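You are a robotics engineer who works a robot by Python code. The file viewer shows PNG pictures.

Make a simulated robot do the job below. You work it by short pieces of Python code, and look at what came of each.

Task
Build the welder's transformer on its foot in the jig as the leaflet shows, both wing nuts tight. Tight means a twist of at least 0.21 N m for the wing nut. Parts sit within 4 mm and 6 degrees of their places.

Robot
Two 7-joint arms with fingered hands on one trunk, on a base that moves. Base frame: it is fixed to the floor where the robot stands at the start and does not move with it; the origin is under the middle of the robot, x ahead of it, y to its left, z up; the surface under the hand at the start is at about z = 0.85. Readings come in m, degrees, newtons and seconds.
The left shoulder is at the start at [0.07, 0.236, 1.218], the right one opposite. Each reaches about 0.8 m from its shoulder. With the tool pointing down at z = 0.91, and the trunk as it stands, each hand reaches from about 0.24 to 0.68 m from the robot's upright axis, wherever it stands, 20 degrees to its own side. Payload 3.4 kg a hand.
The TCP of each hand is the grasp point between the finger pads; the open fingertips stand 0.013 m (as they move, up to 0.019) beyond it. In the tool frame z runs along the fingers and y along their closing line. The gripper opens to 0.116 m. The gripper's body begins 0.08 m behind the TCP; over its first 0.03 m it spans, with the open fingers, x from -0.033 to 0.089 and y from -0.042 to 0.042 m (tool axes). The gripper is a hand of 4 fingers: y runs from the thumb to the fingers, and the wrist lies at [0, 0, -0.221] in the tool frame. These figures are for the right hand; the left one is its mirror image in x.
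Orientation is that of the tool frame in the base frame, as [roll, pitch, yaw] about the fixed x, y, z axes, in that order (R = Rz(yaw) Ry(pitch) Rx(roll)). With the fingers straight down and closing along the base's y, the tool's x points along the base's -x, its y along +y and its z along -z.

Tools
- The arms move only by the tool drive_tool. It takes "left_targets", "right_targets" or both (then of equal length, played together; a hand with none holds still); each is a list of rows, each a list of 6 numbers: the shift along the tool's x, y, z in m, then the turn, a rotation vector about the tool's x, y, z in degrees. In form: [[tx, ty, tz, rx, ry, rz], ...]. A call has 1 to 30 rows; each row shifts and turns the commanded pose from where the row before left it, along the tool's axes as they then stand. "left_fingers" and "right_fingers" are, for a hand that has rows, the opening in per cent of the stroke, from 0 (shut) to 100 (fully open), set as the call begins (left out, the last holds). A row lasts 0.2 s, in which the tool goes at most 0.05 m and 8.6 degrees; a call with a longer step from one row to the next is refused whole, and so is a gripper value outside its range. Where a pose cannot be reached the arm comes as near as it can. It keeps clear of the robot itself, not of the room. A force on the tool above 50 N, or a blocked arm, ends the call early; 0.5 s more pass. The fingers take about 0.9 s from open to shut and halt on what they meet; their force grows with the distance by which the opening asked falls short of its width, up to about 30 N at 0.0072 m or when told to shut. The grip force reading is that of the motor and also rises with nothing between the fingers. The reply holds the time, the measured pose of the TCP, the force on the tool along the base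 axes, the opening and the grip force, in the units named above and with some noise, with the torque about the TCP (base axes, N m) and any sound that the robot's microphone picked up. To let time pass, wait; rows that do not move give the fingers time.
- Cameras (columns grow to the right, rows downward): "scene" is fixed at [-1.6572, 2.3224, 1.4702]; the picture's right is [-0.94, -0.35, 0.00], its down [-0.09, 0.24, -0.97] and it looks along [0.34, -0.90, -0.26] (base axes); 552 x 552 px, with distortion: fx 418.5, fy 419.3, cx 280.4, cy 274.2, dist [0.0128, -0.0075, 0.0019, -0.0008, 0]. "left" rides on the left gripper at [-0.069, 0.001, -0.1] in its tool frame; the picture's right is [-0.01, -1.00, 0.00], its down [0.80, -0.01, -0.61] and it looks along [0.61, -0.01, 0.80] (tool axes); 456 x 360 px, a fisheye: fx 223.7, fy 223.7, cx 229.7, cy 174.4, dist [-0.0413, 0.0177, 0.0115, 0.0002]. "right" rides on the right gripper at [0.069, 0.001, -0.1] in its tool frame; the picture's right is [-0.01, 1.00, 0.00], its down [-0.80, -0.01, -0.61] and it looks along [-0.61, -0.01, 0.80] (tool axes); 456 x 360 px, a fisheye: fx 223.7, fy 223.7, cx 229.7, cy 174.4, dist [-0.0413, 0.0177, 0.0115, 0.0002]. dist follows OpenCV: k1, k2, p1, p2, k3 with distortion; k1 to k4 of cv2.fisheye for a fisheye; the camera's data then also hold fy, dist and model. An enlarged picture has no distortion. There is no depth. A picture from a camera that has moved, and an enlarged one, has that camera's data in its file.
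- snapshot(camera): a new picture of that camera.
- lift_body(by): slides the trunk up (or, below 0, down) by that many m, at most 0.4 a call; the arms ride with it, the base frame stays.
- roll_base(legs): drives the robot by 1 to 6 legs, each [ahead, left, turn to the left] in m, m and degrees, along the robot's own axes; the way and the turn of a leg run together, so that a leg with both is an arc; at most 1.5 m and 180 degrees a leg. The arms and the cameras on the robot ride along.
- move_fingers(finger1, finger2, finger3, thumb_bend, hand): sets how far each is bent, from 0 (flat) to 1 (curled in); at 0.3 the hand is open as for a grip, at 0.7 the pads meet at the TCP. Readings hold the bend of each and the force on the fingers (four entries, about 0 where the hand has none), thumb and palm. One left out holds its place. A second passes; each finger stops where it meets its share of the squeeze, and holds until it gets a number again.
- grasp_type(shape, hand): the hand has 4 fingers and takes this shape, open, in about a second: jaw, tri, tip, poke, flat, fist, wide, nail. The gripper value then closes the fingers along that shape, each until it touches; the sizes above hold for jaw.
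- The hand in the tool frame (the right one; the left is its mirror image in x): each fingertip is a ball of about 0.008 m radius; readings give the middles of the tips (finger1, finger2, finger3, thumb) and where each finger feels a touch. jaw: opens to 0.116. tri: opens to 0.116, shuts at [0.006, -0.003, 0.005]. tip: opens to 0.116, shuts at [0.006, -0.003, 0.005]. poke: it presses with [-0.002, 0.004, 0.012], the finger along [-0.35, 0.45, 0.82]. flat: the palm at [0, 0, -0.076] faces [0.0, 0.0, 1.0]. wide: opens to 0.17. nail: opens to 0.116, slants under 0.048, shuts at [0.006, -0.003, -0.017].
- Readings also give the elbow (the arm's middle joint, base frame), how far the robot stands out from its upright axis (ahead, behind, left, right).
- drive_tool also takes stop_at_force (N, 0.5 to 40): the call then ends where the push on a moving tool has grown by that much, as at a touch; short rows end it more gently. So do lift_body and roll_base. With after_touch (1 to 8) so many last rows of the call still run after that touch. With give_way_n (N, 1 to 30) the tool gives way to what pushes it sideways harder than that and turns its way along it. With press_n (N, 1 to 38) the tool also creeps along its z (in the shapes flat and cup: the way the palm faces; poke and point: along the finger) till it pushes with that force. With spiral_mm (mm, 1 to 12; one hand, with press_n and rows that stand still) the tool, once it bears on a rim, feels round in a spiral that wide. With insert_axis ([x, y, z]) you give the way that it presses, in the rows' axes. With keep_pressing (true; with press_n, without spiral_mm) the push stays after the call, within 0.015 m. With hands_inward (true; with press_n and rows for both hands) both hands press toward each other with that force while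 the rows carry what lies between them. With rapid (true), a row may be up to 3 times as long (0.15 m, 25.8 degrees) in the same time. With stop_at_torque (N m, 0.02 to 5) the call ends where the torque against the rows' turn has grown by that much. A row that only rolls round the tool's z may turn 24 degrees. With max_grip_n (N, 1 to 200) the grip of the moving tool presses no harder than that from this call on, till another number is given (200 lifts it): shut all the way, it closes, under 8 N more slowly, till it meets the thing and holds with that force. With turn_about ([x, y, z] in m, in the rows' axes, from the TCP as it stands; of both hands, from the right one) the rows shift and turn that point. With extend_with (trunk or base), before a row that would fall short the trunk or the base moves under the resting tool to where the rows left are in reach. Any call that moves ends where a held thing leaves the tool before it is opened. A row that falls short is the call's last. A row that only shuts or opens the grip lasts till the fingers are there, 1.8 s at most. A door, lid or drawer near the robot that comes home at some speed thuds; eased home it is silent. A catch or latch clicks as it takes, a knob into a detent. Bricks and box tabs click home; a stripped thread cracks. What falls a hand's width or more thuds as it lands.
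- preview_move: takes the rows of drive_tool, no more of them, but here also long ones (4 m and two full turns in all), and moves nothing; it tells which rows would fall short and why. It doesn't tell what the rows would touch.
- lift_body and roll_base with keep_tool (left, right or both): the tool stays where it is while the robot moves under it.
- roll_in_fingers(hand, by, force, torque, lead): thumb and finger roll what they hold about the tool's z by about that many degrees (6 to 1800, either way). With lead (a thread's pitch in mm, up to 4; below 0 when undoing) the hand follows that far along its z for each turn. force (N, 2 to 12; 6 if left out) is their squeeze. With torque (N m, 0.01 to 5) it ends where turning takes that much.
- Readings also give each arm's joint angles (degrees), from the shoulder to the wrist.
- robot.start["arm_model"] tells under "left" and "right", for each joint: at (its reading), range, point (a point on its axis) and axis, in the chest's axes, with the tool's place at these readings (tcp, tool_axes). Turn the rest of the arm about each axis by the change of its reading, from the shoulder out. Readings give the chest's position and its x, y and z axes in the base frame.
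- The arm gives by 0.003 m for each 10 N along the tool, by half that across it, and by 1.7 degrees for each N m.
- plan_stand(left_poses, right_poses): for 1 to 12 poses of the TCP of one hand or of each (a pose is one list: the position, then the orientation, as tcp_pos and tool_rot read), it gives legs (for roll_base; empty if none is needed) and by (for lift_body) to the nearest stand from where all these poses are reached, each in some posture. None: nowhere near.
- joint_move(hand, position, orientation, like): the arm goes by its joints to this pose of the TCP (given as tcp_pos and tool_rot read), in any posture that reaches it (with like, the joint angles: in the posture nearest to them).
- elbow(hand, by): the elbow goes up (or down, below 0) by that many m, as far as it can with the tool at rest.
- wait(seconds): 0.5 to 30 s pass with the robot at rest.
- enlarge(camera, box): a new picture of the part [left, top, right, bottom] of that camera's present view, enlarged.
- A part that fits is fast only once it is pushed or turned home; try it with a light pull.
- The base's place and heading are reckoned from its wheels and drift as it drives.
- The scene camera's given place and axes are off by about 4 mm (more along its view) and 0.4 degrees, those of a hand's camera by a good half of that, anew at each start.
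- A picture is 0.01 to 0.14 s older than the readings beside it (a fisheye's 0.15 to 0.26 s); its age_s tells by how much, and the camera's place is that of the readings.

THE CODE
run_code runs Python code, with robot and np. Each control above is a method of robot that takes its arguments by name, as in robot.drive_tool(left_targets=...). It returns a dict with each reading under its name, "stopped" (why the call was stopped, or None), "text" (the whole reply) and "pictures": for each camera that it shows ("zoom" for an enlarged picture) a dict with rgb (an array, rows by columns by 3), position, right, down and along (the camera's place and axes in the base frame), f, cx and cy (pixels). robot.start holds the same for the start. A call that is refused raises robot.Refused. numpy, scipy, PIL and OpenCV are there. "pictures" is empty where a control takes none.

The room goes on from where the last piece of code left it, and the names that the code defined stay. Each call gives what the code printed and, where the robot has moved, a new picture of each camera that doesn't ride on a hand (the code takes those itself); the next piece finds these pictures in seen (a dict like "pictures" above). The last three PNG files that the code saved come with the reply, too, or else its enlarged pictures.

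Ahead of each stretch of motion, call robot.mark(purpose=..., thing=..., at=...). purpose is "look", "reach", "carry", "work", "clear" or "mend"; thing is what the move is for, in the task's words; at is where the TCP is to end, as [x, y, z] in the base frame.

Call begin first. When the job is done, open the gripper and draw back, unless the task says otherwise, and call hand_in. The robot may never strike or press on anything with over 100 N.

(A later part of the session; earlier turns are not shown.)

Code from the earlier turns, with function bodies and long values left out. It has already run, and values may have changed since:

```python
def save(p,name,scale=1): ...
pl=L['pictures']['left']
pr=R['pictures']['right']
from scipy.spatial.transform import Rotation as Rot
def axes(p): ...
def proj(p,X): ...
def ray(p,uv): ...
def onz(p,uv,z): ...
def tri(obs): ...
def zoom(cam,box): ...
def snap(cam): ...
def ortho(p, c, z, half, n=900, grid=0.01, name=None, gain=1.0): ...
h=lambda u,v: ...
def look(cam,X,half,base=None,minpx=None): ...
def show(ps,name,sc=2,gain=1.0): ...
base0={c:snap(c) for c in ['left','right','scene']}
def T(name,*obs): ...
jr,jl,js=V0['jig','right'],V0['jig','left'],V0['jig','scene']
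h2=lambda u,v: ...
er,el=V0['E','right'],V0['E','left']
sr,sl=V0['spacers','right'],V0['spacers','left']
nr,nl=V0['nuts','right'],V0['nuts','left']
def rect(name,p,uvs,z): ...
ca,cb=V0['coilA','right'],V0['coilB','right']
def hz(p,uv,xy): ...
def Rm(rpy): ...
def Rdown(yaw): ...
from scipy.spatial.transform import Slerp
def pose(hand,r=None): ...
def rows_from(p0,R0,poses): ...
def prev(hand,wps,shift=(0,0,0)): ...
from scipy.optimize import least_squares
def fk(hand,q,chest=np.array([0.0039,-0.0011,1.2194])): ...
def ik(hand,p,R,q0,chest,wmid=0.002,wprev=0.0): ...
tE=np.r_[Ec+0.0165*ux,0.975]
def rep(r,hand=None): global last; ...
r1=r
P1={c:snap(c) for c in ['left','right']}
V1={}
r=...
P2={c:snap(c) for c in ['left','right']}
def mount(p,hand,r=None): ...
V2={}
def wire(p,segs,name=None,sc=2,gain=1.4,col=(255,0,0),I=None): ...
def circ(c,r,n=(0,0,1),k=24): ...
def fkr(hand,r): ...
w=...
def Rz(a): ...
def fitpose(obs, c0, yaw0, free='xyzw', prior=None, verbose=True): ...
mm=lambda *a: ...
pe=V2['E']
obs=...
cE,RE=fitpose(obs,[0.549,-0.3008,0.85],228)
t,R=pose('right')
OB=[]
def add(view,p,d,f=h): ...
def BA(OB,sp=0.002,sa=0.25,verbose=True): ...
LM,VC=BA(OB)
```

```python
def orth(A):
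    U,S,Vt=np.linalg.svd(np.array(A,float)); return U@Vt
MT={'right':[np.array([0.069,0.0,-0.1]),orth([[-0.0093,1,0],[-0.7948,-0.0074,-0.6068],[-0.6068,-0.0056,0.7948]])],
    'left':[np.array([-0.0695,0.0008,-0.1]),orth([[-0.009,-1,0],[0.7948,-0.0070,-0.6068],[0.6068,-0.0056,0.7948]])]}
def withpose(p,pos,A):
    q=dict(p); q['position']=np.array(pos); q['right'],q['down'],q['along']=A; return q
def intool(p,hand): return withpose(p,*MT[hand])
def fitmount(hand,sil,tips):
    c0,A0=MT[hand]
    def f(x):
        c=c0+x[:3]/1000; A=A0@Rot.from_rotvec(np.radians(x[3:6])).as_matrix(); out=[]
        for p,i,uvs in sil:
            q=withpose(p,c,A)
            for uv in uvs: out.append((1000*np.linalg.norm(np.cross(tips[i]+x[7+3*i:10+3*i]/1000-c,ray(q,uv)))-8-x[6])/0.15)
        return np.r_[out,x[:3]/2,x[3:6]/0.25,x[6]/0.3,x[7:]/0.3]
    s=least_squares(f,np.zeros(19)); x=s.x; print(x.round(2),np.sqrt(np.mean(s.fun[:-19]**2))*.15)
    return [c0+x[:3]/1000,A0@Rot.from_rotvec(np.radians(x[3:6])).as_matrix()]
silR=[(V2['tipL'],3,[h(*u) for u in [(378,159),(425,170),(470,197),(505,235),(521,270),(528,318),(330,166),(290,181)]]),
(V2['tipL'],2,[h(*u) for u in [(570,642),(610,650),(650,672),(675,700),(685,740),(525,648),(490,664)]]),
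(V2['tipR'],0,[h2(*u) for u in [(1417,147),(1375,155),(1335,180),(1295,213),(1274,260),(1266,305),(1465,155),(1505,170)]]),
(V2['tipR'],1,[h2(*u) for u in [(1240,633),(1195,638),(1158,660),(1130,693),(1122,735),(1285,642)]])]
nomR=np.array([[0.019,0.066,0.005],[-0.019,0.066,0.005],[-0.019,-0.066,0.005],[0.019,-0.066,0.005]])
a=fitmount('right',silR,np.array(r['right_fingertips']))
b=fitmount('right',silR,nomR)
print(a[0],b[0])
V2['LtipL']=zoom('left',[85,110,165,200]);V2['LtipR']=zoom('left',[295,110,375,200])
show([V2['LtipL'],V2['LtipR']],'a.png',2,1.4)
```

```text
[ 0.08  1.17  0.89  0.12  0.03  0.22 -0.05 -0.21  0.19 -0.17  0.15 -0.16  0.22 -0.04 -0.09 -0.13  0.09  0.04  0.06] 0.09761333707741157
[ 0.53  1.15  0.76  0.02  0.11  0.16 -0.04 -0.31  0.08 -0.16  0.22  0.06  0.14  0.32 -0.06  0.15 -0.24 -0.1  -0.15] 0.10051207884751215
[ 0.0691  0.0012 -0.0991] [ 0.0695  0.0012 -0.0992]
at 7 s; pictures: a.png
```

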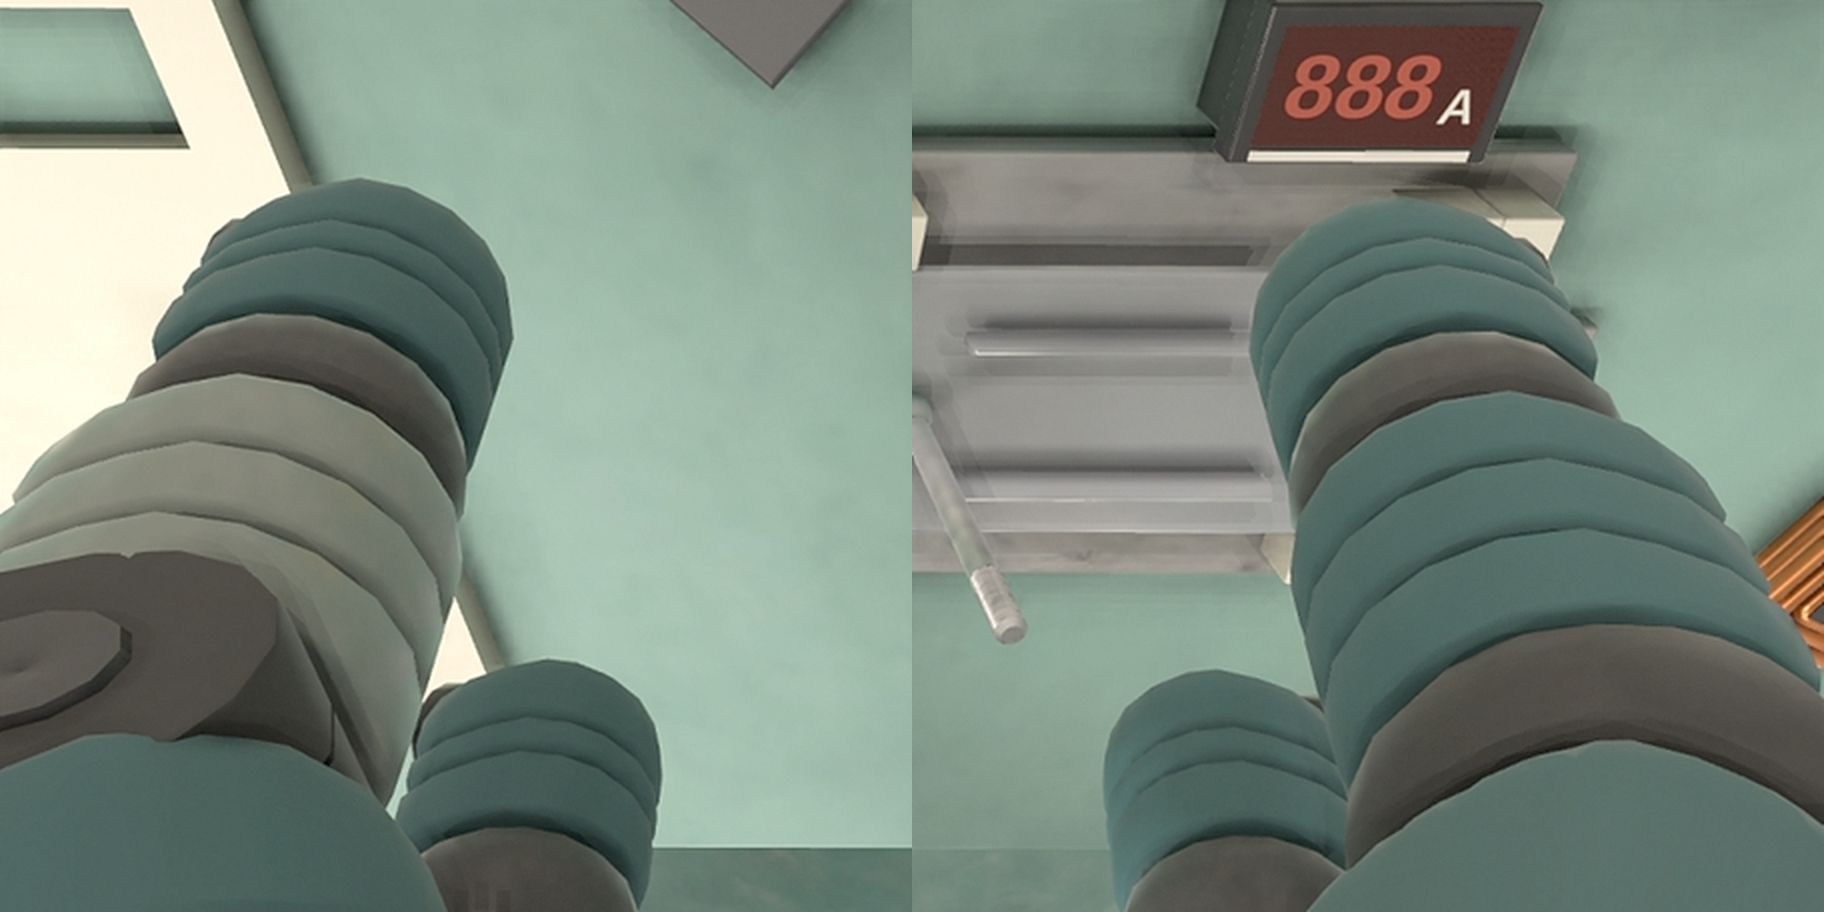

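```python
MT['right']=[(a[0]+b[0])/2,orth(a[1]+b[1])]
silL=[(V2['LtipL'],0,[h(*u) for u in [(360,179),(408,188),(452,212),(488,247),(507,288),(513,333),(315,186),(275,200)]]),
(V2['LtipL'],1,[h(*u) for u in [(548,659),(590,667),(628,688),(652,720),(662,765),(505,666),(470,682)]]),
(V2['LtipR'],3,[h2(*u) for u in [(1397,200),(1352,208),(1312,230),(1277,263),(1257,302),(1250,347),(1445,208),(1490,222)]]),
(V2['LtipR'],2,[h2(*u) for u in [(1215,669),(1172,677),(1138,698),(1112,730),(1103,775),(1260,678),(1295,695)]])]
nomL=nomR*[-1,1,1]
a=fitmount('left',silL,np.array(r['left_fingertips'])); b=fitmount('left',silL,nomL)
MT['left']=[(a[0]+b[0])/2,orth(a[1]+b[1])]; print(MT)
def corr(p,v): # apply a correction (mm, deg) to a picture's pose
    return withpose(p,p['position']+v[:3]/1000,axes(p)@Rot.from_rotvec(np.radians(v[3:])).as_matrix().T)
def toolfrom(p,hand):
    c,A=MT[hand]; R=axes(p).T@A; return p['position']-R@c,R
def rpy(R): return Rot.from_matrix(R).as_euler('xyz',degrees=True).round(2)
for v,p,hd,rr in [('R0',pr,'right',robot.start),('R1',P1['right'],'right',r1),('R2',P2['right'],'right',r),('L0',pl,'left',robot.start)]:
    t,R=toolfrom(corr(p,VC[v]),hd); print(v,t,rpy(R),rr[hd+'_tcp_pos'],rr[hd+'_tool_rot'])
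print('commanded',tE)
Ecen=np.mean([LM[k] for k in ['E5','E6','E7','E8']],0); print(Ecen)
t,R=toolfrom(corr(P2['right'],VC['R2']),'right'); print(R.T@(Ecen-t))
```

```text
[-2.24 -2.27  1.55  0.11 -0.21 -0.02 -0.09  0.75  0.42 -0.55 -0.75 -0.15  0.64 -0.08 -0.05  0.02  0.13 -0.16 -0.15] 0.07056058472222267
[-1.6  -1.69  1.81 -0.06 -0.05  0.03 -0.11  0.31  0.04 -0.13 -0.29  0.18  0.1  -0.35 -0.18  0.15  0.37 -0.   -0.16] 0.06699662470749046
{'right': [array([ 0.0693,  0.0012, -0.0992]), array([[-0.006 ,  1.    , -0.0012],
       [-0.7941, -0.0055, -0.6078],
       [-0.6078, -0.0027,  0.7941]])], 'left': [array([-0.0714, -0.0012, -0.0983]), array([[-0.009 , -1.    ,  0.0003],
       [ 0.7934, -0.0073, -0.6086],
       [ 0.6086, -0.0052,  0.7935]])]}
R0 [ 0.3514 -0.2158  1.1733] [-179.97   -0.35  179.88] [0.3503, -0.2146, 1.1716] [180.0, 0.0, -180.0]
R1 [ 0.4644 -0.2153  1.1734] [-179.93   -0.23  179.85] [0.4676, -0.2151, 1.1722] [179.9, -0.2, -180.0]
R2 [ 0.5389 -0.3142  0.9729] [-179.93    0.25 -131.97] [0.5376, -0.313, 0.9758] [179.8, 0.1, -131.9]
L0 [0.4678 0.0768 1.1141] [ 179.86    0.05 -179.94] [0.4666, 0.078, 1.1133] [-180.0, -0.2, 180.0]
commanded [ 0.5379 -0.3131  0.975 ]
[ 0.5485 -0.3013  0.9061]
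[-0.0157  0.0016  0.0669]
at 7 s; pictures: none, as the robot has not moved
```

```python
EST={'right':list(toolfrom(corr(P2['right'],VC['R2']),'right'))}
EST['right'][1]=Rdown(228.03)
EST['left']=[np.array([0.5818,0.0765,1.1125]),Rdown(180)]
def path(p0,R0,wps,vmax=0.04,wmax=7.5,rad=0.04,nmin=2):
    P=[np.array(p0,float)]+[np.array(w[0],float) for w in wps]; Rs=[R0]+[(Rdown(w[1]) if np.isscalar(w[1]) else w[1]) for w in wps]
    sl=Slerp(np.arange(len(P)),Rot.from_matrix(Rs))
    pts=[(P[0],0.)]
    for i in range(1,len(P)-1):
        la,lb=np.linalg.norm(P[i]-P[i-1]),np.linalg.norm(P[i+1]-P[i])
        rr=wps[i-1][2] if len(wps[i-1])>2 else rad
        fa,fb=min(.5,rr/max(la,1e-6)),min(.5,rr/max(lb,1e-6))
        A,B=P[i]+(P[i-1]-P[i])*fa,P[i]+(P[i+1]-P[i])*fb
        for s in np.linspace(0,1,12): pts.append(((1-s)**2*A+2*s*(1-s)*P[i]+s*s*B,(1-s)**2*(i-fa)+2*s*(1-s)*i+s*s*(i+fb)))
    pts.append((P[-1],len(P)-1.))
    X=np.array([p for p,u in pts]);U=np.array([u for p,u in pts]); Q=sl(np.clip(U,0,len(P)-1))
    d=np.maximum(np.linalg.norm(np.diff(X,axis=0),axis=1)/vmax,np.degrees((Q[:-1].inv()*Q[1:]).magnitude())/wmax)+1e-9
    S=np.r_[0,np.cumsum(d)]; n=max(nmin,int(np.ceil(S[-1]+1.3)))
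    w=np.ones(n)
    if n>=3: w[0]=.55;w[-1]=.4
    if n>=5: w[-2]=.8
    while S[-1]/w.sum()>1.05: w=np.insert(w,len(w)//2,1.)
    ss=np.cumsum(w)/w.sum()*S[-1]
    return [(np.array([np.interp(s,S,X[:,k]) for k in range(3)]),sl(min(np.interp(s,S,U),len(P)-1)).as_matrix()) for s in ss]
def go(hand,wps,fingers=None,vmax=0.04,wmax=7.5,rad=0.04,nmin=2,still=0,dry=False,**kw):
    p0,R0=EST[hand]; ps=path(p0,R0,wps,vmax,wmax,rad,nmin); rows=rows_from(p0,R0,ps)+[[0.]*6]*still
    if dry: print(len(rows),robot.preview_move(**{hand+'_targets':rows})['text'].split('\n')[0]); return ps
    a={hand+'_targets':rows}; a.update(kw)
    if fingers is not None: a[hand+'_fingers']=fingers
    before=pose(hand)[0]
    r=rep(robot.drive_tool(**a),hand)
    if r['stopped'] or 'press_n' in kw or 'give_way_n' in kw:
        EST[hand]=[p0+pose(hand)[0]-before,ps[-1][1]]
    else: EST[hand]=list(ps[-1])
    print('  est',EST[hand][0],rpy(EST[hand][1])); return r
def grip(hand,val,n=1,**kw):
    return rep(robot.drive_tool(**{hand+'_targets':[[0.]*6]*n,hand+'_fingers':val},**kw),hand)
yawE=227.7; ux=Rz(yawE)[:,0]
gE=np.r_[Ecen[:2]+0.0165*ux[:2],0.893]
robot.mark(purpose='reach',thing='E core of the transformer',at=[float(v) for v in gE])
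r=go('right',[(gE,yawE)],fingers=50,vmax=0.025)
P3=snap('right'); show([P3],'a.png',2,1.4)
z=look('scene',gE+[0,0,0.02],0.09,base0['scene']);show([z],'b.png',2,1.3)
```

```text
t 8.2 stopped None
right [0.536, -0.3129, 0.8958] [-180.0, -0.1, -132.5] F [1.1, 0.1, 0.2] T [-0.01, 0.01, -0.03] w 0.049 gf 0.1 ff [0.0, 0.1, 0.1, 0.0, 0.1, 0.0]
  q [72.9, 71.2, -89.6, 111.7, -101.3, 77.4, 84.1] tips [[0.0189, 0.0325, 0.0039], [-0.0187, 0.0314, 0.0036], [-0.019, -0.0323, 0.0041], [0.0191, -0.0333, 0.0034]]
  > right joints allow a turn about the tool's z of: [90.0, -250.0]
  est [ 0.5374 -0.3135  0.893 ] [-180.     0.  -132.3]
at 8 s; pictures: scene, a.png, b.png
```

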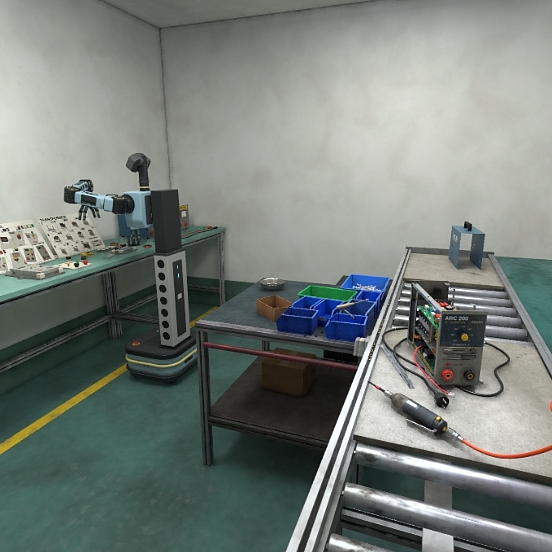

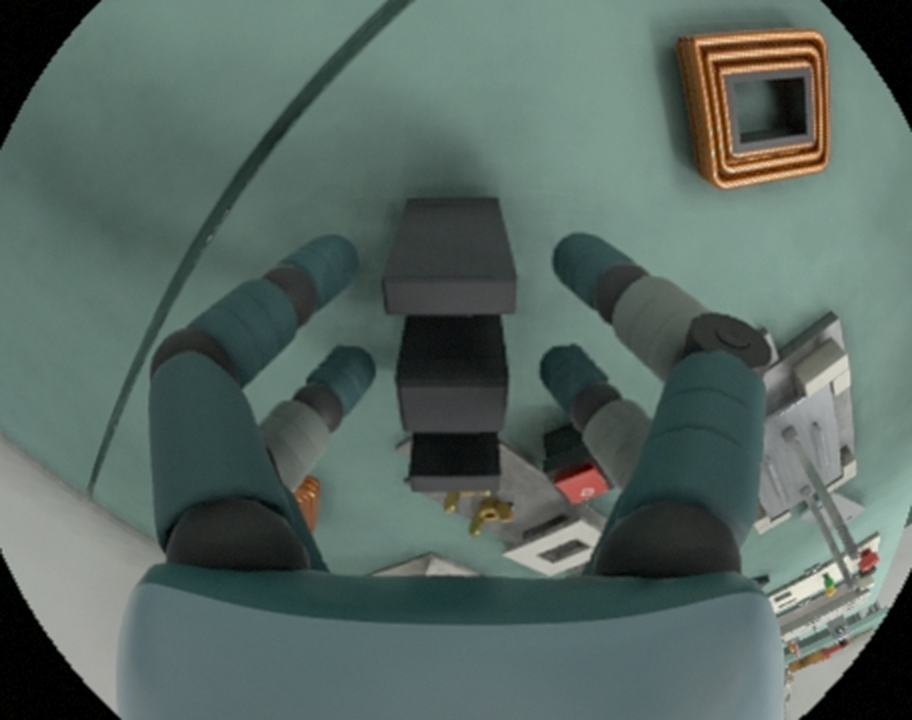

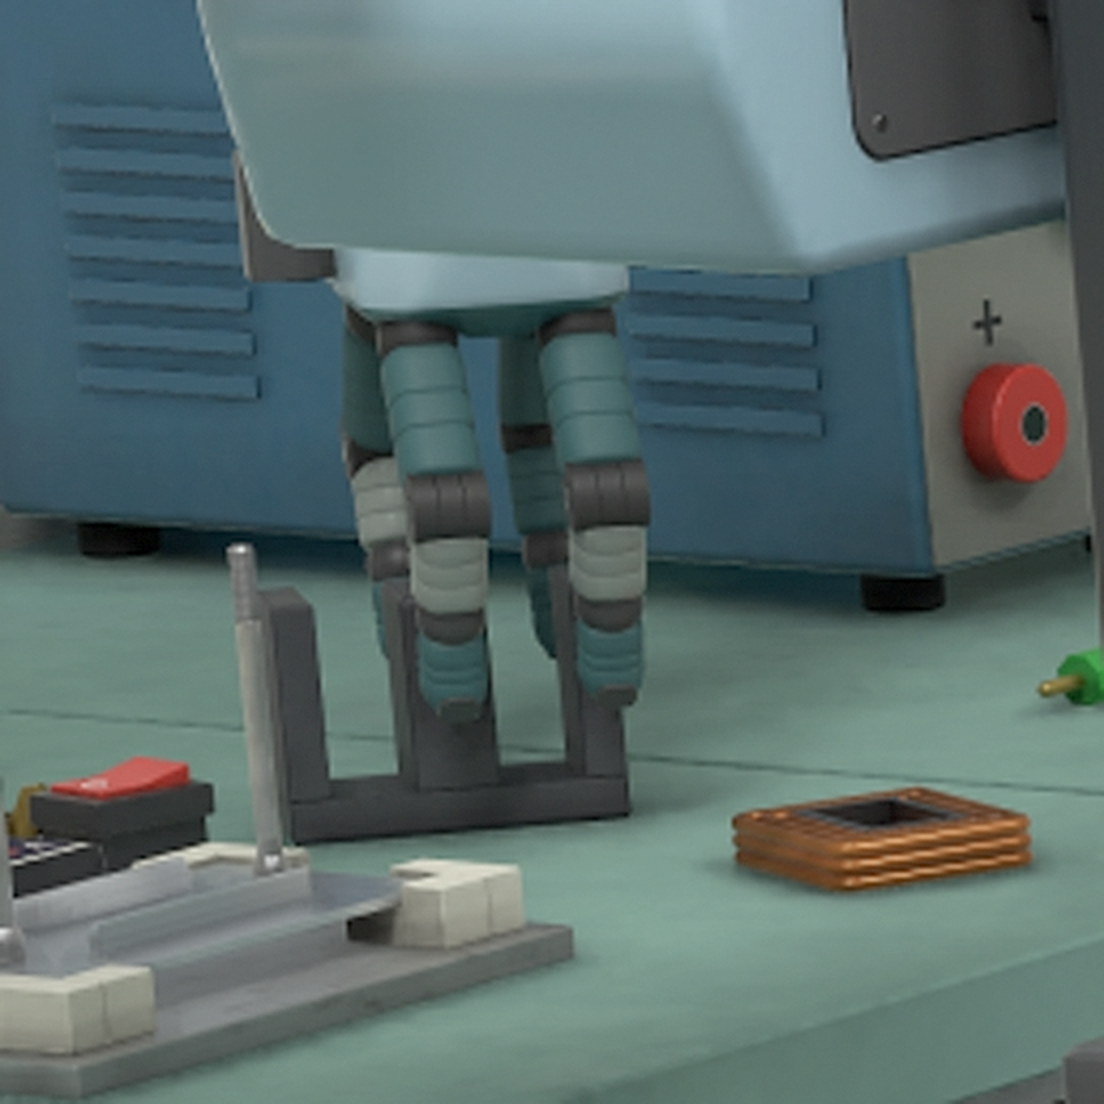

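```python
z3=zoom('right',[160,90,300,255])
def boxsegs(lo,hi):
    P=[np.array([x,y,z]) for x in (lo[0],hi[0]) for y in (lo[1],hi[1]) for z in (lo[2],hi[2])]
    return [(P[i],P[j]) for i in range(8) for j in range(i+1,8) if bin(i^j).count('1')==1]
def xf(segs,c,R): return [(c+R@a,c+R@b) for a,b in segs]
Esegs=boxsegs(mm(-40,-15,0),mm(40,15,10))+boxsegs(mm(30,-15,10),mm(40,15,59))+boxsegs(mm(-40,-15,10),mm(-30,15,59))+boxsegs(mm(-10,-15,10),mm(10,15,58))
def inW(p,hand,est=None):
    t,R=est or EST[hand]; c,A=MT[hand]; return withpose(p,t+R@c,A@R.T)
cE=np.r_[Ecen[:2],0.848]
wire(inW(z3,'right'),xf(Esegs,cE,Rz(yawE)),'a.png',2,1.8)
```

```text
at 8 s; pictures: a.png
```

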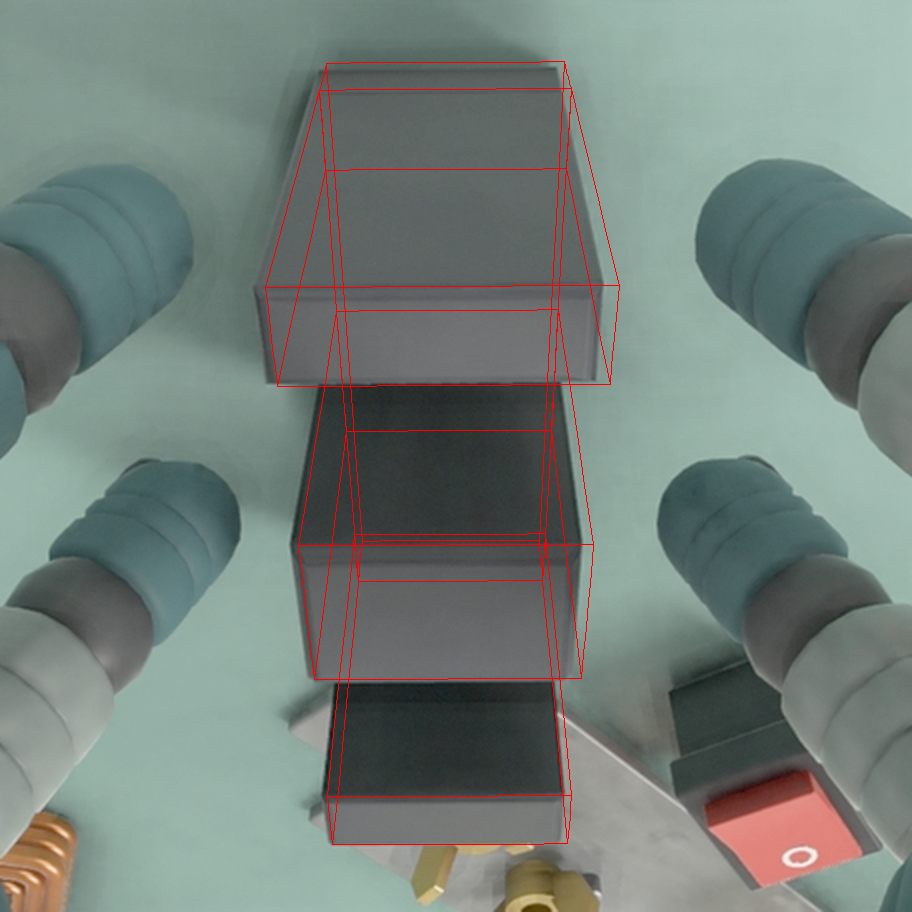

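```python
r=grip('right',0)
z4=zoom('right',[160,90,300,255]); show([z4],'a.png',2,1.8)
print(r['text'])
```

```text
t 10.2 stopped None
right [0.5362, -0.313, 0.8953] [-180.0, 0.0, -132.3] F [-0.6, 0.1, 0.2] T [0.13, 0.02, 0.08] w 0.0275 gf 29.7 ff [26.3, 27.3, 26.1, 0.0, 27.2, 0.0]
  q [72.8, 71.2, -89.6, 111.7, -101.3, 77.3, 84.0] tips [[0.0188, 0.0183, 0.003], [-0.0188, 0.0193, 0.0039], [-0.0192, -0.0204, 0.0042], [0.0192, -0.0205, 0.0033]]
  > right joints allow a turn about the tool's z of: [90.0, -250.0]
t: 10.2
left_tcp_pos: [0.5826, 0.0754, 1.1138]
left_tool_rot: [179.9, 0.0, -180.0]
left_wrist_force: [0.5, 0.9, 0.2]
left_mean force: [-0.16, 0.12, -0.02]
left_wrist_torque: [0.0, 0.02, -0.02]
left_grip_width: 0.1158
left_grip_force: 0.0
left_shape: jaw
left_bend: [0.3, 0.3, 0.3, 0.3]
left_finger forces: [0.0, 0.1, 0.1, 0.0, 0.0, 0.0]
left_fingertips: [[-0.0194, 0.066, 0.0059], [0.0194, 0.0664, 0.0041], [0.0185, -0.0664, 0.0049], [-0.019, -0.0661, 0.0048]]
left_joint angles: [103.9, 28.0, -87.6, 92.6, -77.3, 98.3, -24.1]
left_elbow: [0.4319, 0.3393, 1.286]
right_tcp_pos: [0.5362, -0.313, 0.8953]
right_tool_rot: [-180.0, 0.0, -132.3]
right_wrist_force: [-0.6, 0.1, 0.2]
right_mean force: [-0.09, 0.23, 0.1]
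right_wrist_torque: [0.13, 0.02, 0.08]
right_grip_width: 0.0275
right_grip_force: 29.7
right_shape: jaw
right_bend: [0.63, 0.63, 0.62, 0.6]
right_finger forces: [26.3, 27.3, 26.1, 0.0, 27.2, 0.0]
right_fingertips: [[0.0188, 0.0183, 0.003], [-0.0188, 0.0193, 0.0039], [-0.0192, -0.0204, 0.0042], [0.0192, -0.0205, 0.0033]]
right_touch: [[0.0191, 0.0136, 0.0035], [-0.0189, 0.0141, 0.0042], [-0.0186, -0.0163, 0.0036], [0.0187, -0.017, 0.0026]]
right_joint angles: [72.8, 71.2, -89.6, 111.7, -101.3, 77.3, 84.0]
right_elbow: [0.2931, -0.4837, 1.1901]
right joints allow a turn about the tool's z of: [90.0, -250.0]
trunk travel left (down, up): [-0.73, 0.21]
robot x, y, heading: [0.1123, 0.0009, 0.0]
stands out: [0.564, 0.263, 0.4, 0.552]
chest position: [0.1183, -0.0019, 1.2238]
chest axes: [[1.0, -0.0007, -0.003], [0.0007, 1.0, 0.0011], [0.003, -0.0011, 1.0]]
at 10 s; pictures: scene, a.png
```

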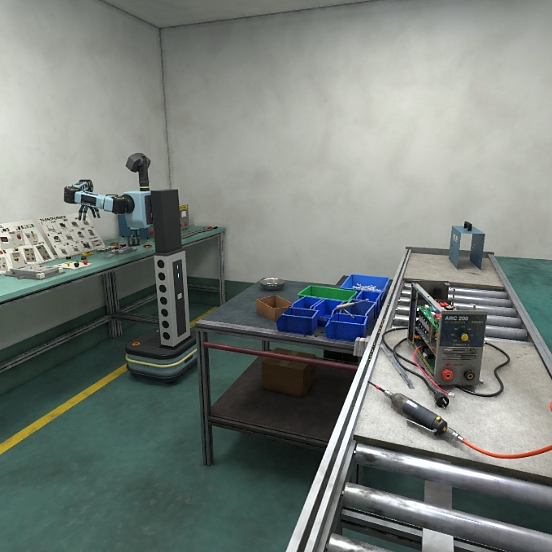

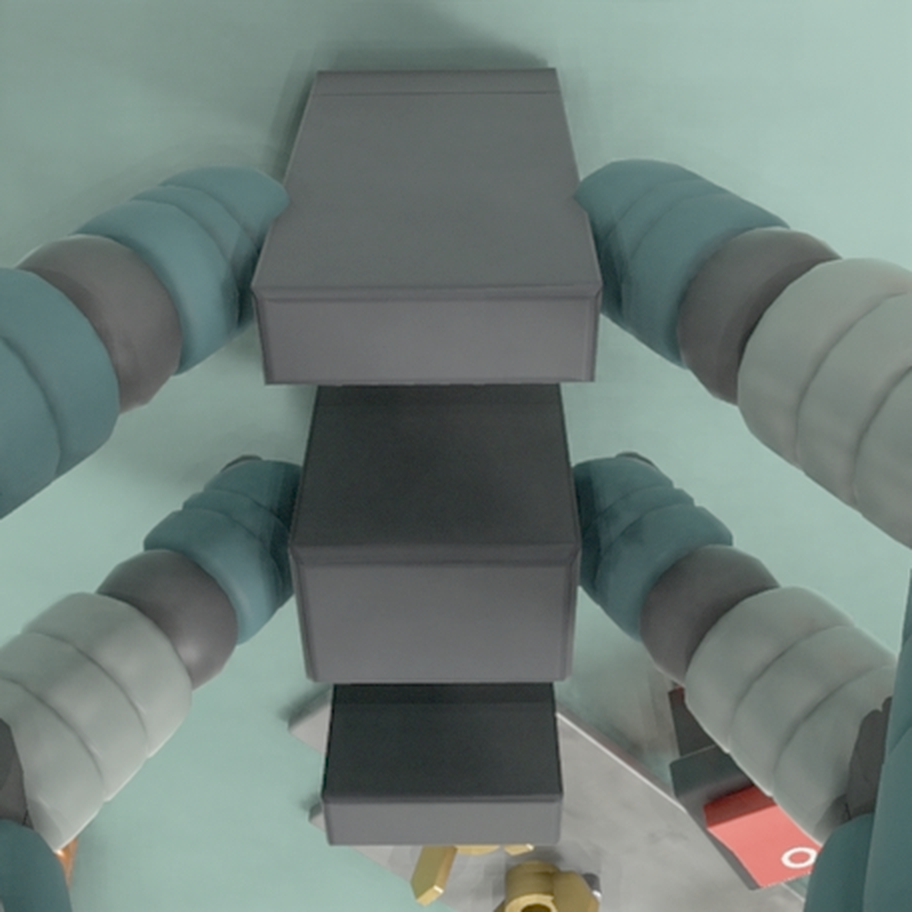

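```python
Jc=np.array([0.4607,-0.0879]); Jyaw=0.4
EST['right'][0]=EST['right'][0]+EST['right'][1]@np.array([0,0.0009,0])
tJ=np.r_[Jc+0.0165*Rz(270+Jyaw)[:2,0],1.006]
wp=[(np.r_[gE[:2],0.99],yawE+3,0.07),(np.r_[0.485,-0.19,1.012],258,0.05),(tJ,270+Jyaw)]
ps=go('right',wp,dry=True); print(np.array([p for p,R in ps]))
robot.mark(purpose='carry',thing='E core onto the foot in the jig',at=[float(tJ[0]),float(tJ[1]),0.9144])
r=go('right',wp)
P5=snap('right'); z5=zoom('right',[150,70,310,255])
show([P5],'a.png',2,1.4); show([z5],'b.png',2,1.6)
```

```text
10 every row is in reach
[[ 0.5369 -0.313   0.9137]
 [ 0.5368 -0.3125  0.9512]
 [ 0.5297 -0.2954  0.9829]
 [ 0.5206 -0.2739  0.9951]
 [ 0.5081 -0.2445  1.0023]
 [ 0.4955 -0.2138  1.0071]
 [ 0.4843 -0.1836  1.0095]
 [ 0.4731 -0.1477  1.009 ]
 [ 0.4649 -0.1188  1.007 ]
 [ 0.4608 -0.1044  1.006 ]]
t 12.8 stopped None
right [0.462, -0.1037, 1.0079] [179.9, -0.3, -90.0] F [0.3, 0.2, -3.2] T [-0.01, -0.03, 0.03] w 0.0279 gf 30.0 ff [27.6, 27.3, 27.2, 0.1, 27.6, 0.0]
  q [86.2, 42.8, -84.2, 128.1, -90.3, 94.5, 85.0] tips [[0.0188, 0.0183, 0.003], [-0.0188, 0.0193, 0.0039], [-0.0192, -0.0204, 0.0042], [0.0192, -0.0205, 0.0033]]
  > right joints allow a turn about the tool's z of: [80.0, -250.0]
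  est [ 0.4608 -0.1044  1.006 ] [180.    0.  -89.6]
at 13 s; pictures: scene, a.png, b.png
```

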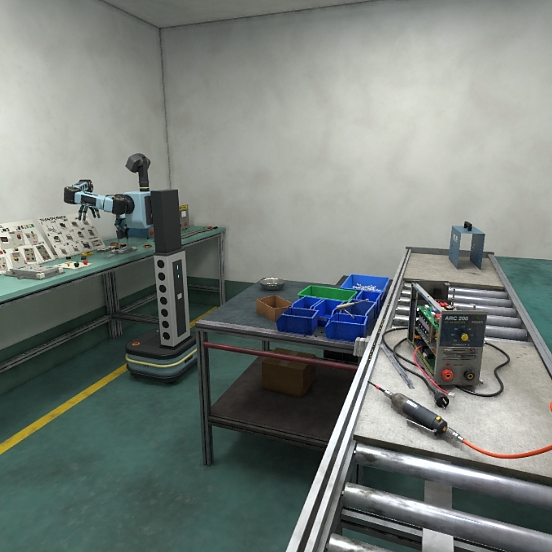

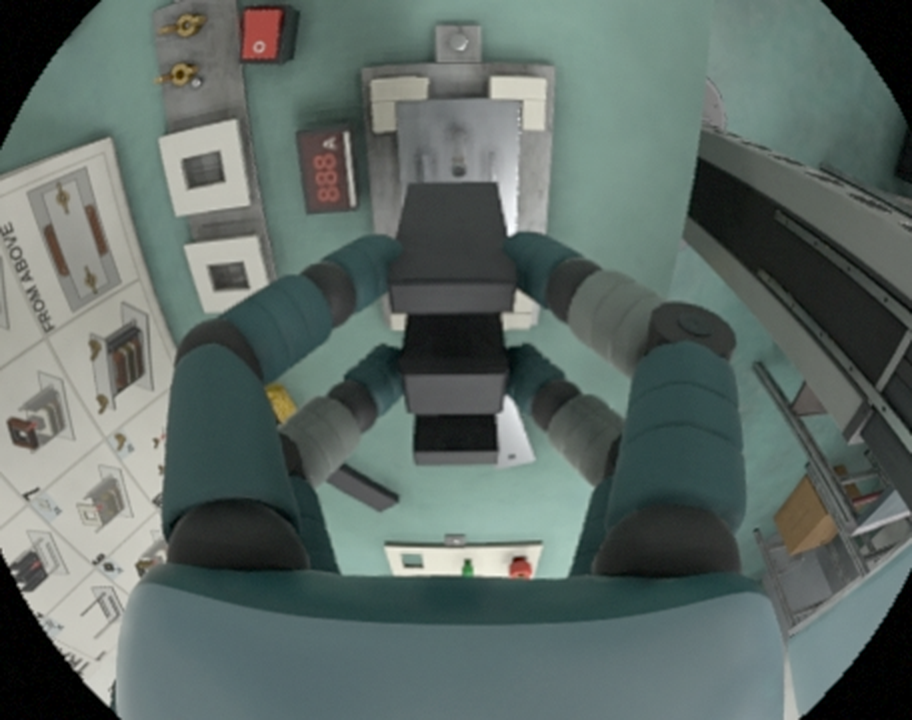

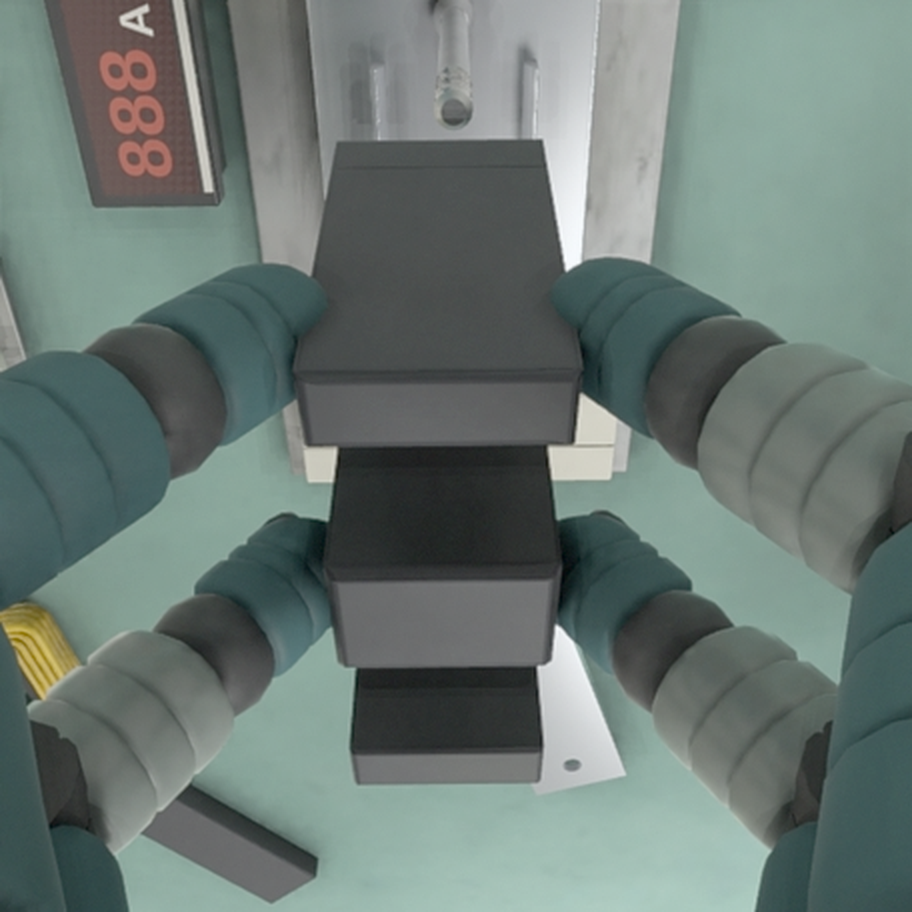

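```python
def Efit(p,pts,free='xyzwrp'):
    q=inW(p,'right'); t,R=EST['right']
    M={'b+':mm(40,15,0),'b-':mm(40,-15,0),'y+':mm(40,15,10),'y-':mm(40,-15,10),'n+':mm(40,15,59),'n-':mm(40,-15,59),'n2+':mm(30,15,59),'n2-':mm(30,-15,59),'m+':mm(10,15,58.4),'m-':mm(10,-15,58.4),'m2+':mm(-10,15,58.4),'m2-':mm(-10,-15,58.4),'f+':mm(-30,15,59),'f-':mm(-30,-15,59),'f2+':mm(-40,15,59),'f2-':mm(-40,-15,59)}
    c,Q=fitpose([(q,M[k],h(*uv)) for k,uv in pts.items()],t+R@[-0.0165,0,0.045],rpy(R)[2],free)
    print(' in tool',R.T@(c-t),np.degrees(Rot.from_matrix(R.T@Q@np.diag([1,-1,-1])).as_rotvec()).round(2)); return c,Q
Efit(z4,{'b+':(318,70),'b-':(556,68),'y+':(313,94),'y-':(561,92),'n+':(253,289),'n-':(603,286),'n2+':(266,384),'n2-':(596,382),'m+':(290,545),'m-':(582,542),'m2+':(306,683),'m2-':(572,682),'f+':(322,797),'f-':(562,796),'f2+':(328,845),'f2-':(560,845)})
c5,Q5=Efit(z5,{'b+':(336,141),'b-':(543,140),'y+':(332,167),'y-':(547,166),'n+':(294,372),'n-':(583,370),'n2+':(304,446),'n2-':(576,444),'m+':(325,565),'m-':(561,563),'m2+':(338,667),'m2-':(552,666),'f+':(350,749),'f-':(543,748),'f2+':(354,784),'f2-':(541,783)})
V5={'jig':zoom('right',[170,5,290,105]),'rack':zoom('right',[70,0,190,165])}
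show([V5['jig'],V5['rack']],'a.png',2,1.2)
z=look('scene',[0.46,-0.088,0.96],0.09,base0['scene']);show([z],'b.png',2,1.3)
```

```text
pose [ 0.4616 -0.0869  0.9604] yaw -89.32 tilt -0.18 0.58 res mm [0.28 0.17 0.22 0.13 0.18 0.18 0.12 0.06 0.26 0.33 0.16 0.22 0.21 0.27 0.17 0.1 ]
 in tool [-0.0175 -0.0009  0.0456] [-0.18 -0.58 -0.28]
pose [ 0.4617 -0.0917  0.9522] yaw -89.55 tilt 0.36 -6.37 res mm [0.37 0.35 0.29 0.14 0.03 0.12 0.12 0.08 0.34 0.25 0.17 0.32 0.21 0.18 0.11 0.08]
 in tool [-0.0127 -0.001   0.0538] [ 0.36  6.37 -0.05]
at 13 s; pictures: a.png, b.png
```

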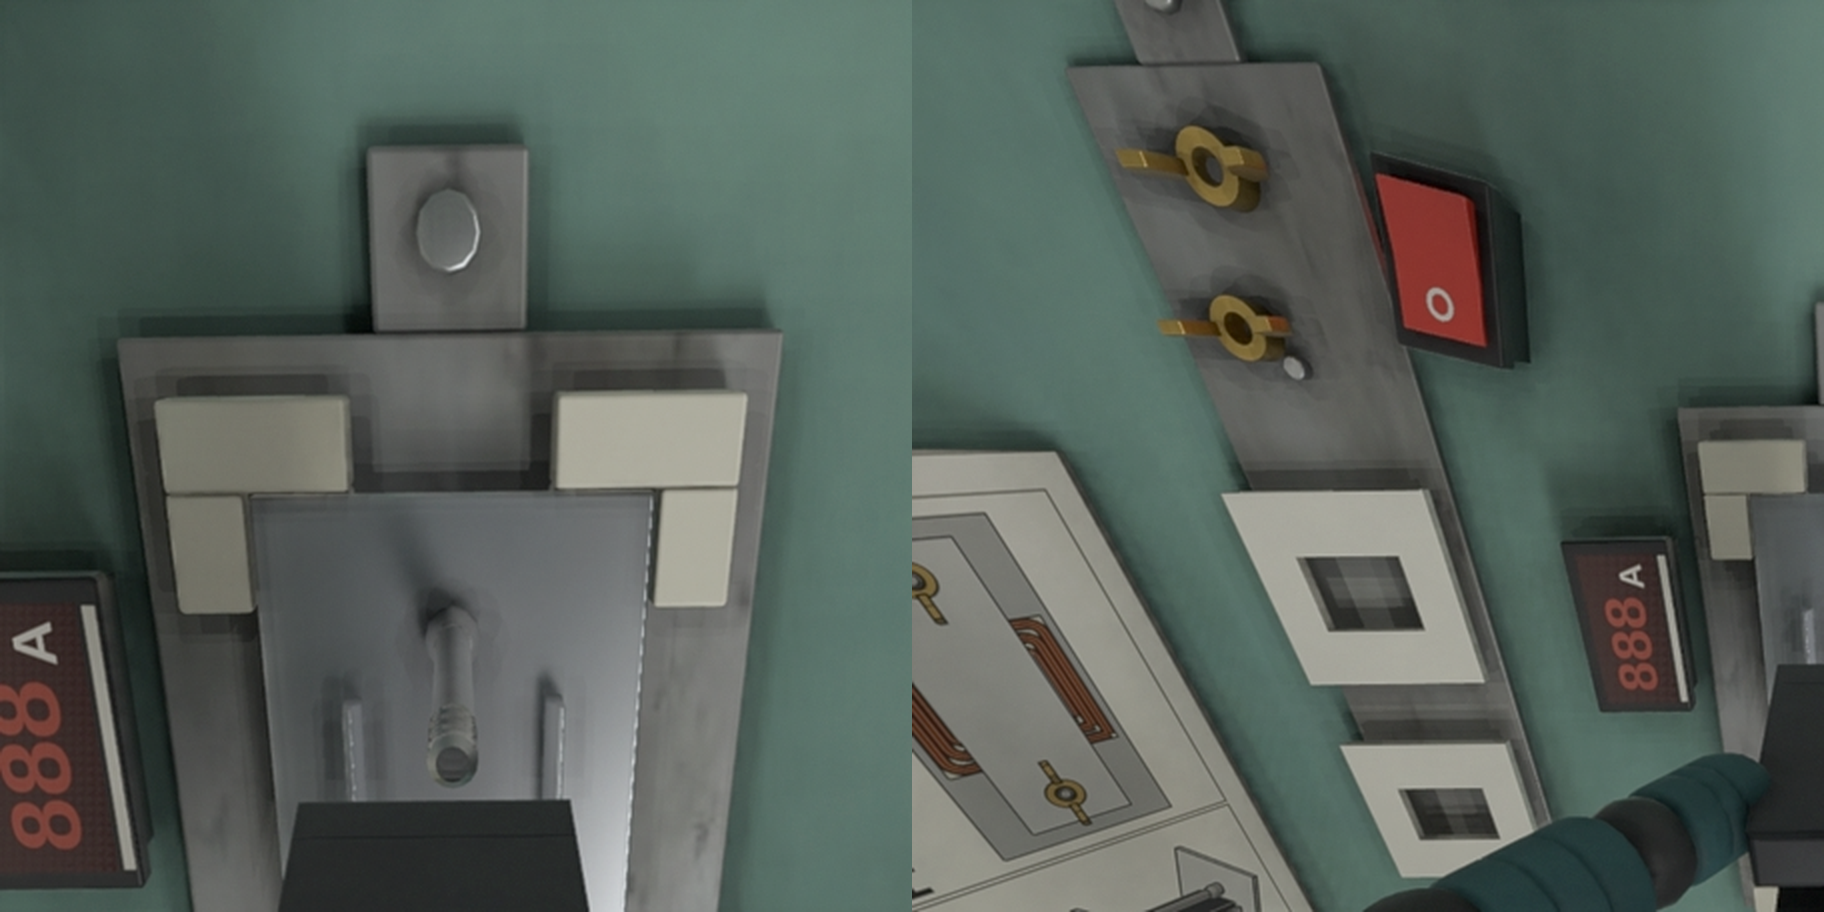

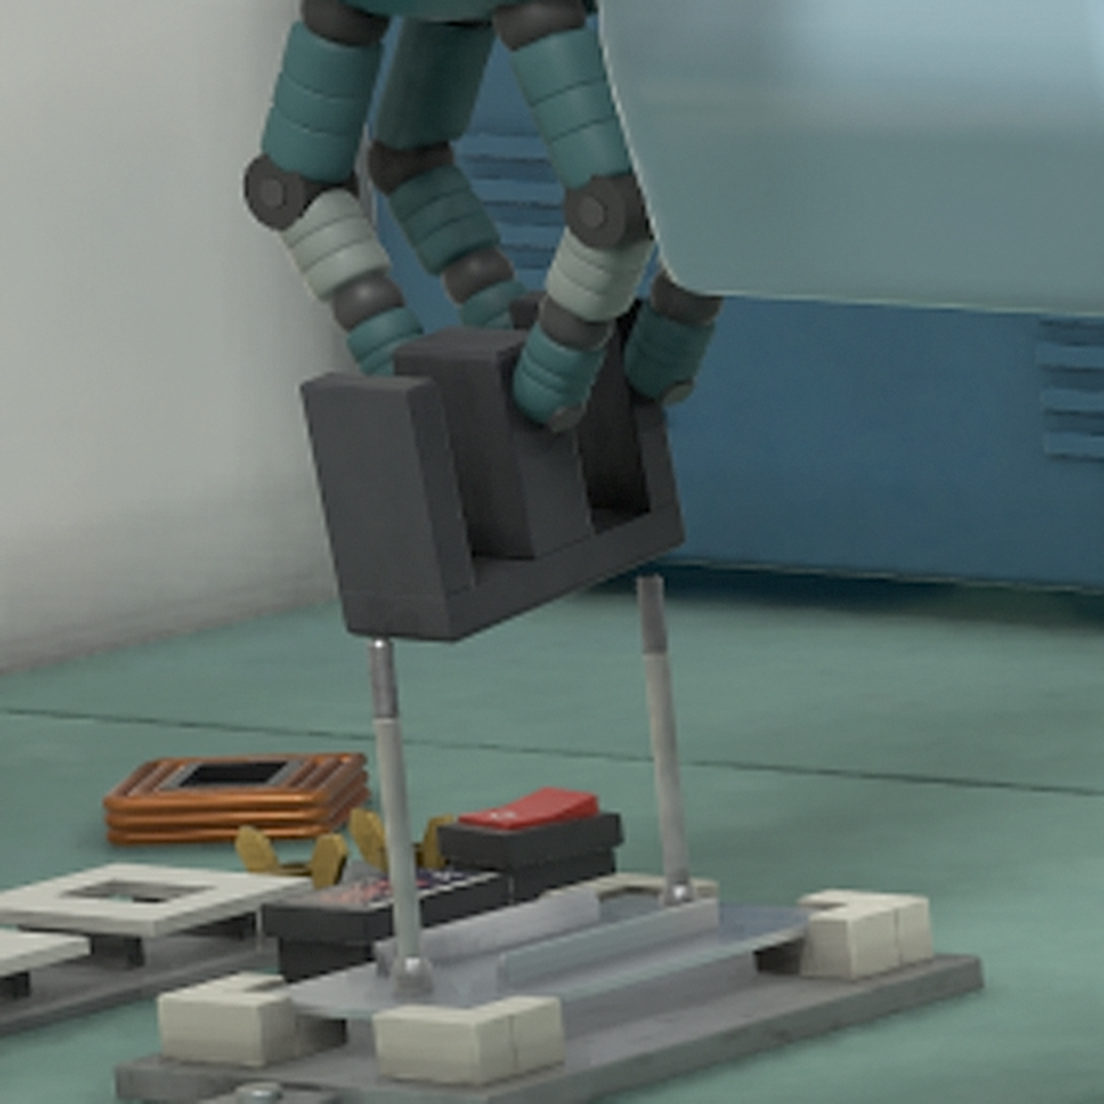

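```python
z6=zoom('right',[150,70,310,255])
print(ray(z5,h(336,141)),ray(V5['jig'],h(299,802)),ray(z5,h(543,140)),ray(V5['jig'],h(570,800)))
d=np.abs(z6['rgb'].astype(int)-z5['rgb'].astype(int)).mean(2); print(d.mean())
def pnp(hand,obs,sp=0.003,sa=0.4,verbose=True):
    # obs: (picture, world point, uv); returns tool pose in W
    t0,R0=EST[hand]; c,A=MT[hand]
    loc=[(ray(intool(p,hand),uv),np.array(X)) for p,X,uv in obs]
    def PR(x): return t0+x[:3]/1000, Rot.from_rotvec(np.radians(x[3:])).as_matrix()@R0
    def f(x):
        t,R=PR(x); return np.r_[np.concatenate([1000*np.cross(X-t-R@c,R@d)/0.2 for d,X in loc]),x[:3]/(1000*sp),x[3:]/sa]
    s=least_squares(f,np.zeros(6),loss='soft_l1',f_scale=2)
    if verbose: print('pnp corr',s.x.round(2),'res',(np.linalg.norm(s.fun[:-6].reshape(-1,3),axis=1)*.2).round(2))
    return list(PR(s.x))
dj={'f--':(654,490),'f+-':(248,494),'studA':(454,766),'blk--':(655,605),'blk--o':(552,488),'jb+-':(118,339),'blk+-':(180,613)}
dr={'s1A':(1425,490),'s1C':(1222,494),'s1D':(1310,685),'s1B':(1484,683),'s1a':(1401,556),'s1c':(1297,557),'s1d':(1326,632),'s1b':(1424,631),'s2A':(1507,742),'s2C':(1340,745),'s2a':(1480,788),'s2c':(1399,789),'s2d':(1418,839),'s2b':(1499,838),'nut1':(1209,168),'nut2':(1238,328),'pin':(1295,369),'rk--':(1322,65),'rk+-':(1068,67)}
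add('R5',V5['jig'],dj);add('R5',V5['rack'],dr,h2)
T5=pnp('right',[(V5['jig'],LM[k],h(*u)) for k,u in dj.items()]+[(V5['rack'],LM[k],h2(*u)) for k,u in dr.items()]); print(T5[0],rpy(T5[1]))
show([z5,z6],'a.png',2,1.6)
```

```text
[ 0.114   0.2678 -0.9567] [ 0.1133  0.2675 -0.9569] [-0.0828  0.2691 -0.9596] [-0.0822  0.2683 -0.9598]
4.110043474915359
pnp corr [ 1.28  0.57  1.91 -0.47  0.15 -0.34] res [0.48 1.1  0.89 0.41 0.73 0.14 0.34 0.65 0.35 0.36 0.49 0.64 0.28 0.67 0.6  0.84 0.2  0.66 0.6  0.59 0.51 0.2  0.16 0.34 0.36 0.68]
[ 0.4621 -0.1038  1.0079] [179.85  -0.47 -89.94]
at 13 s; pictures: a.png
```

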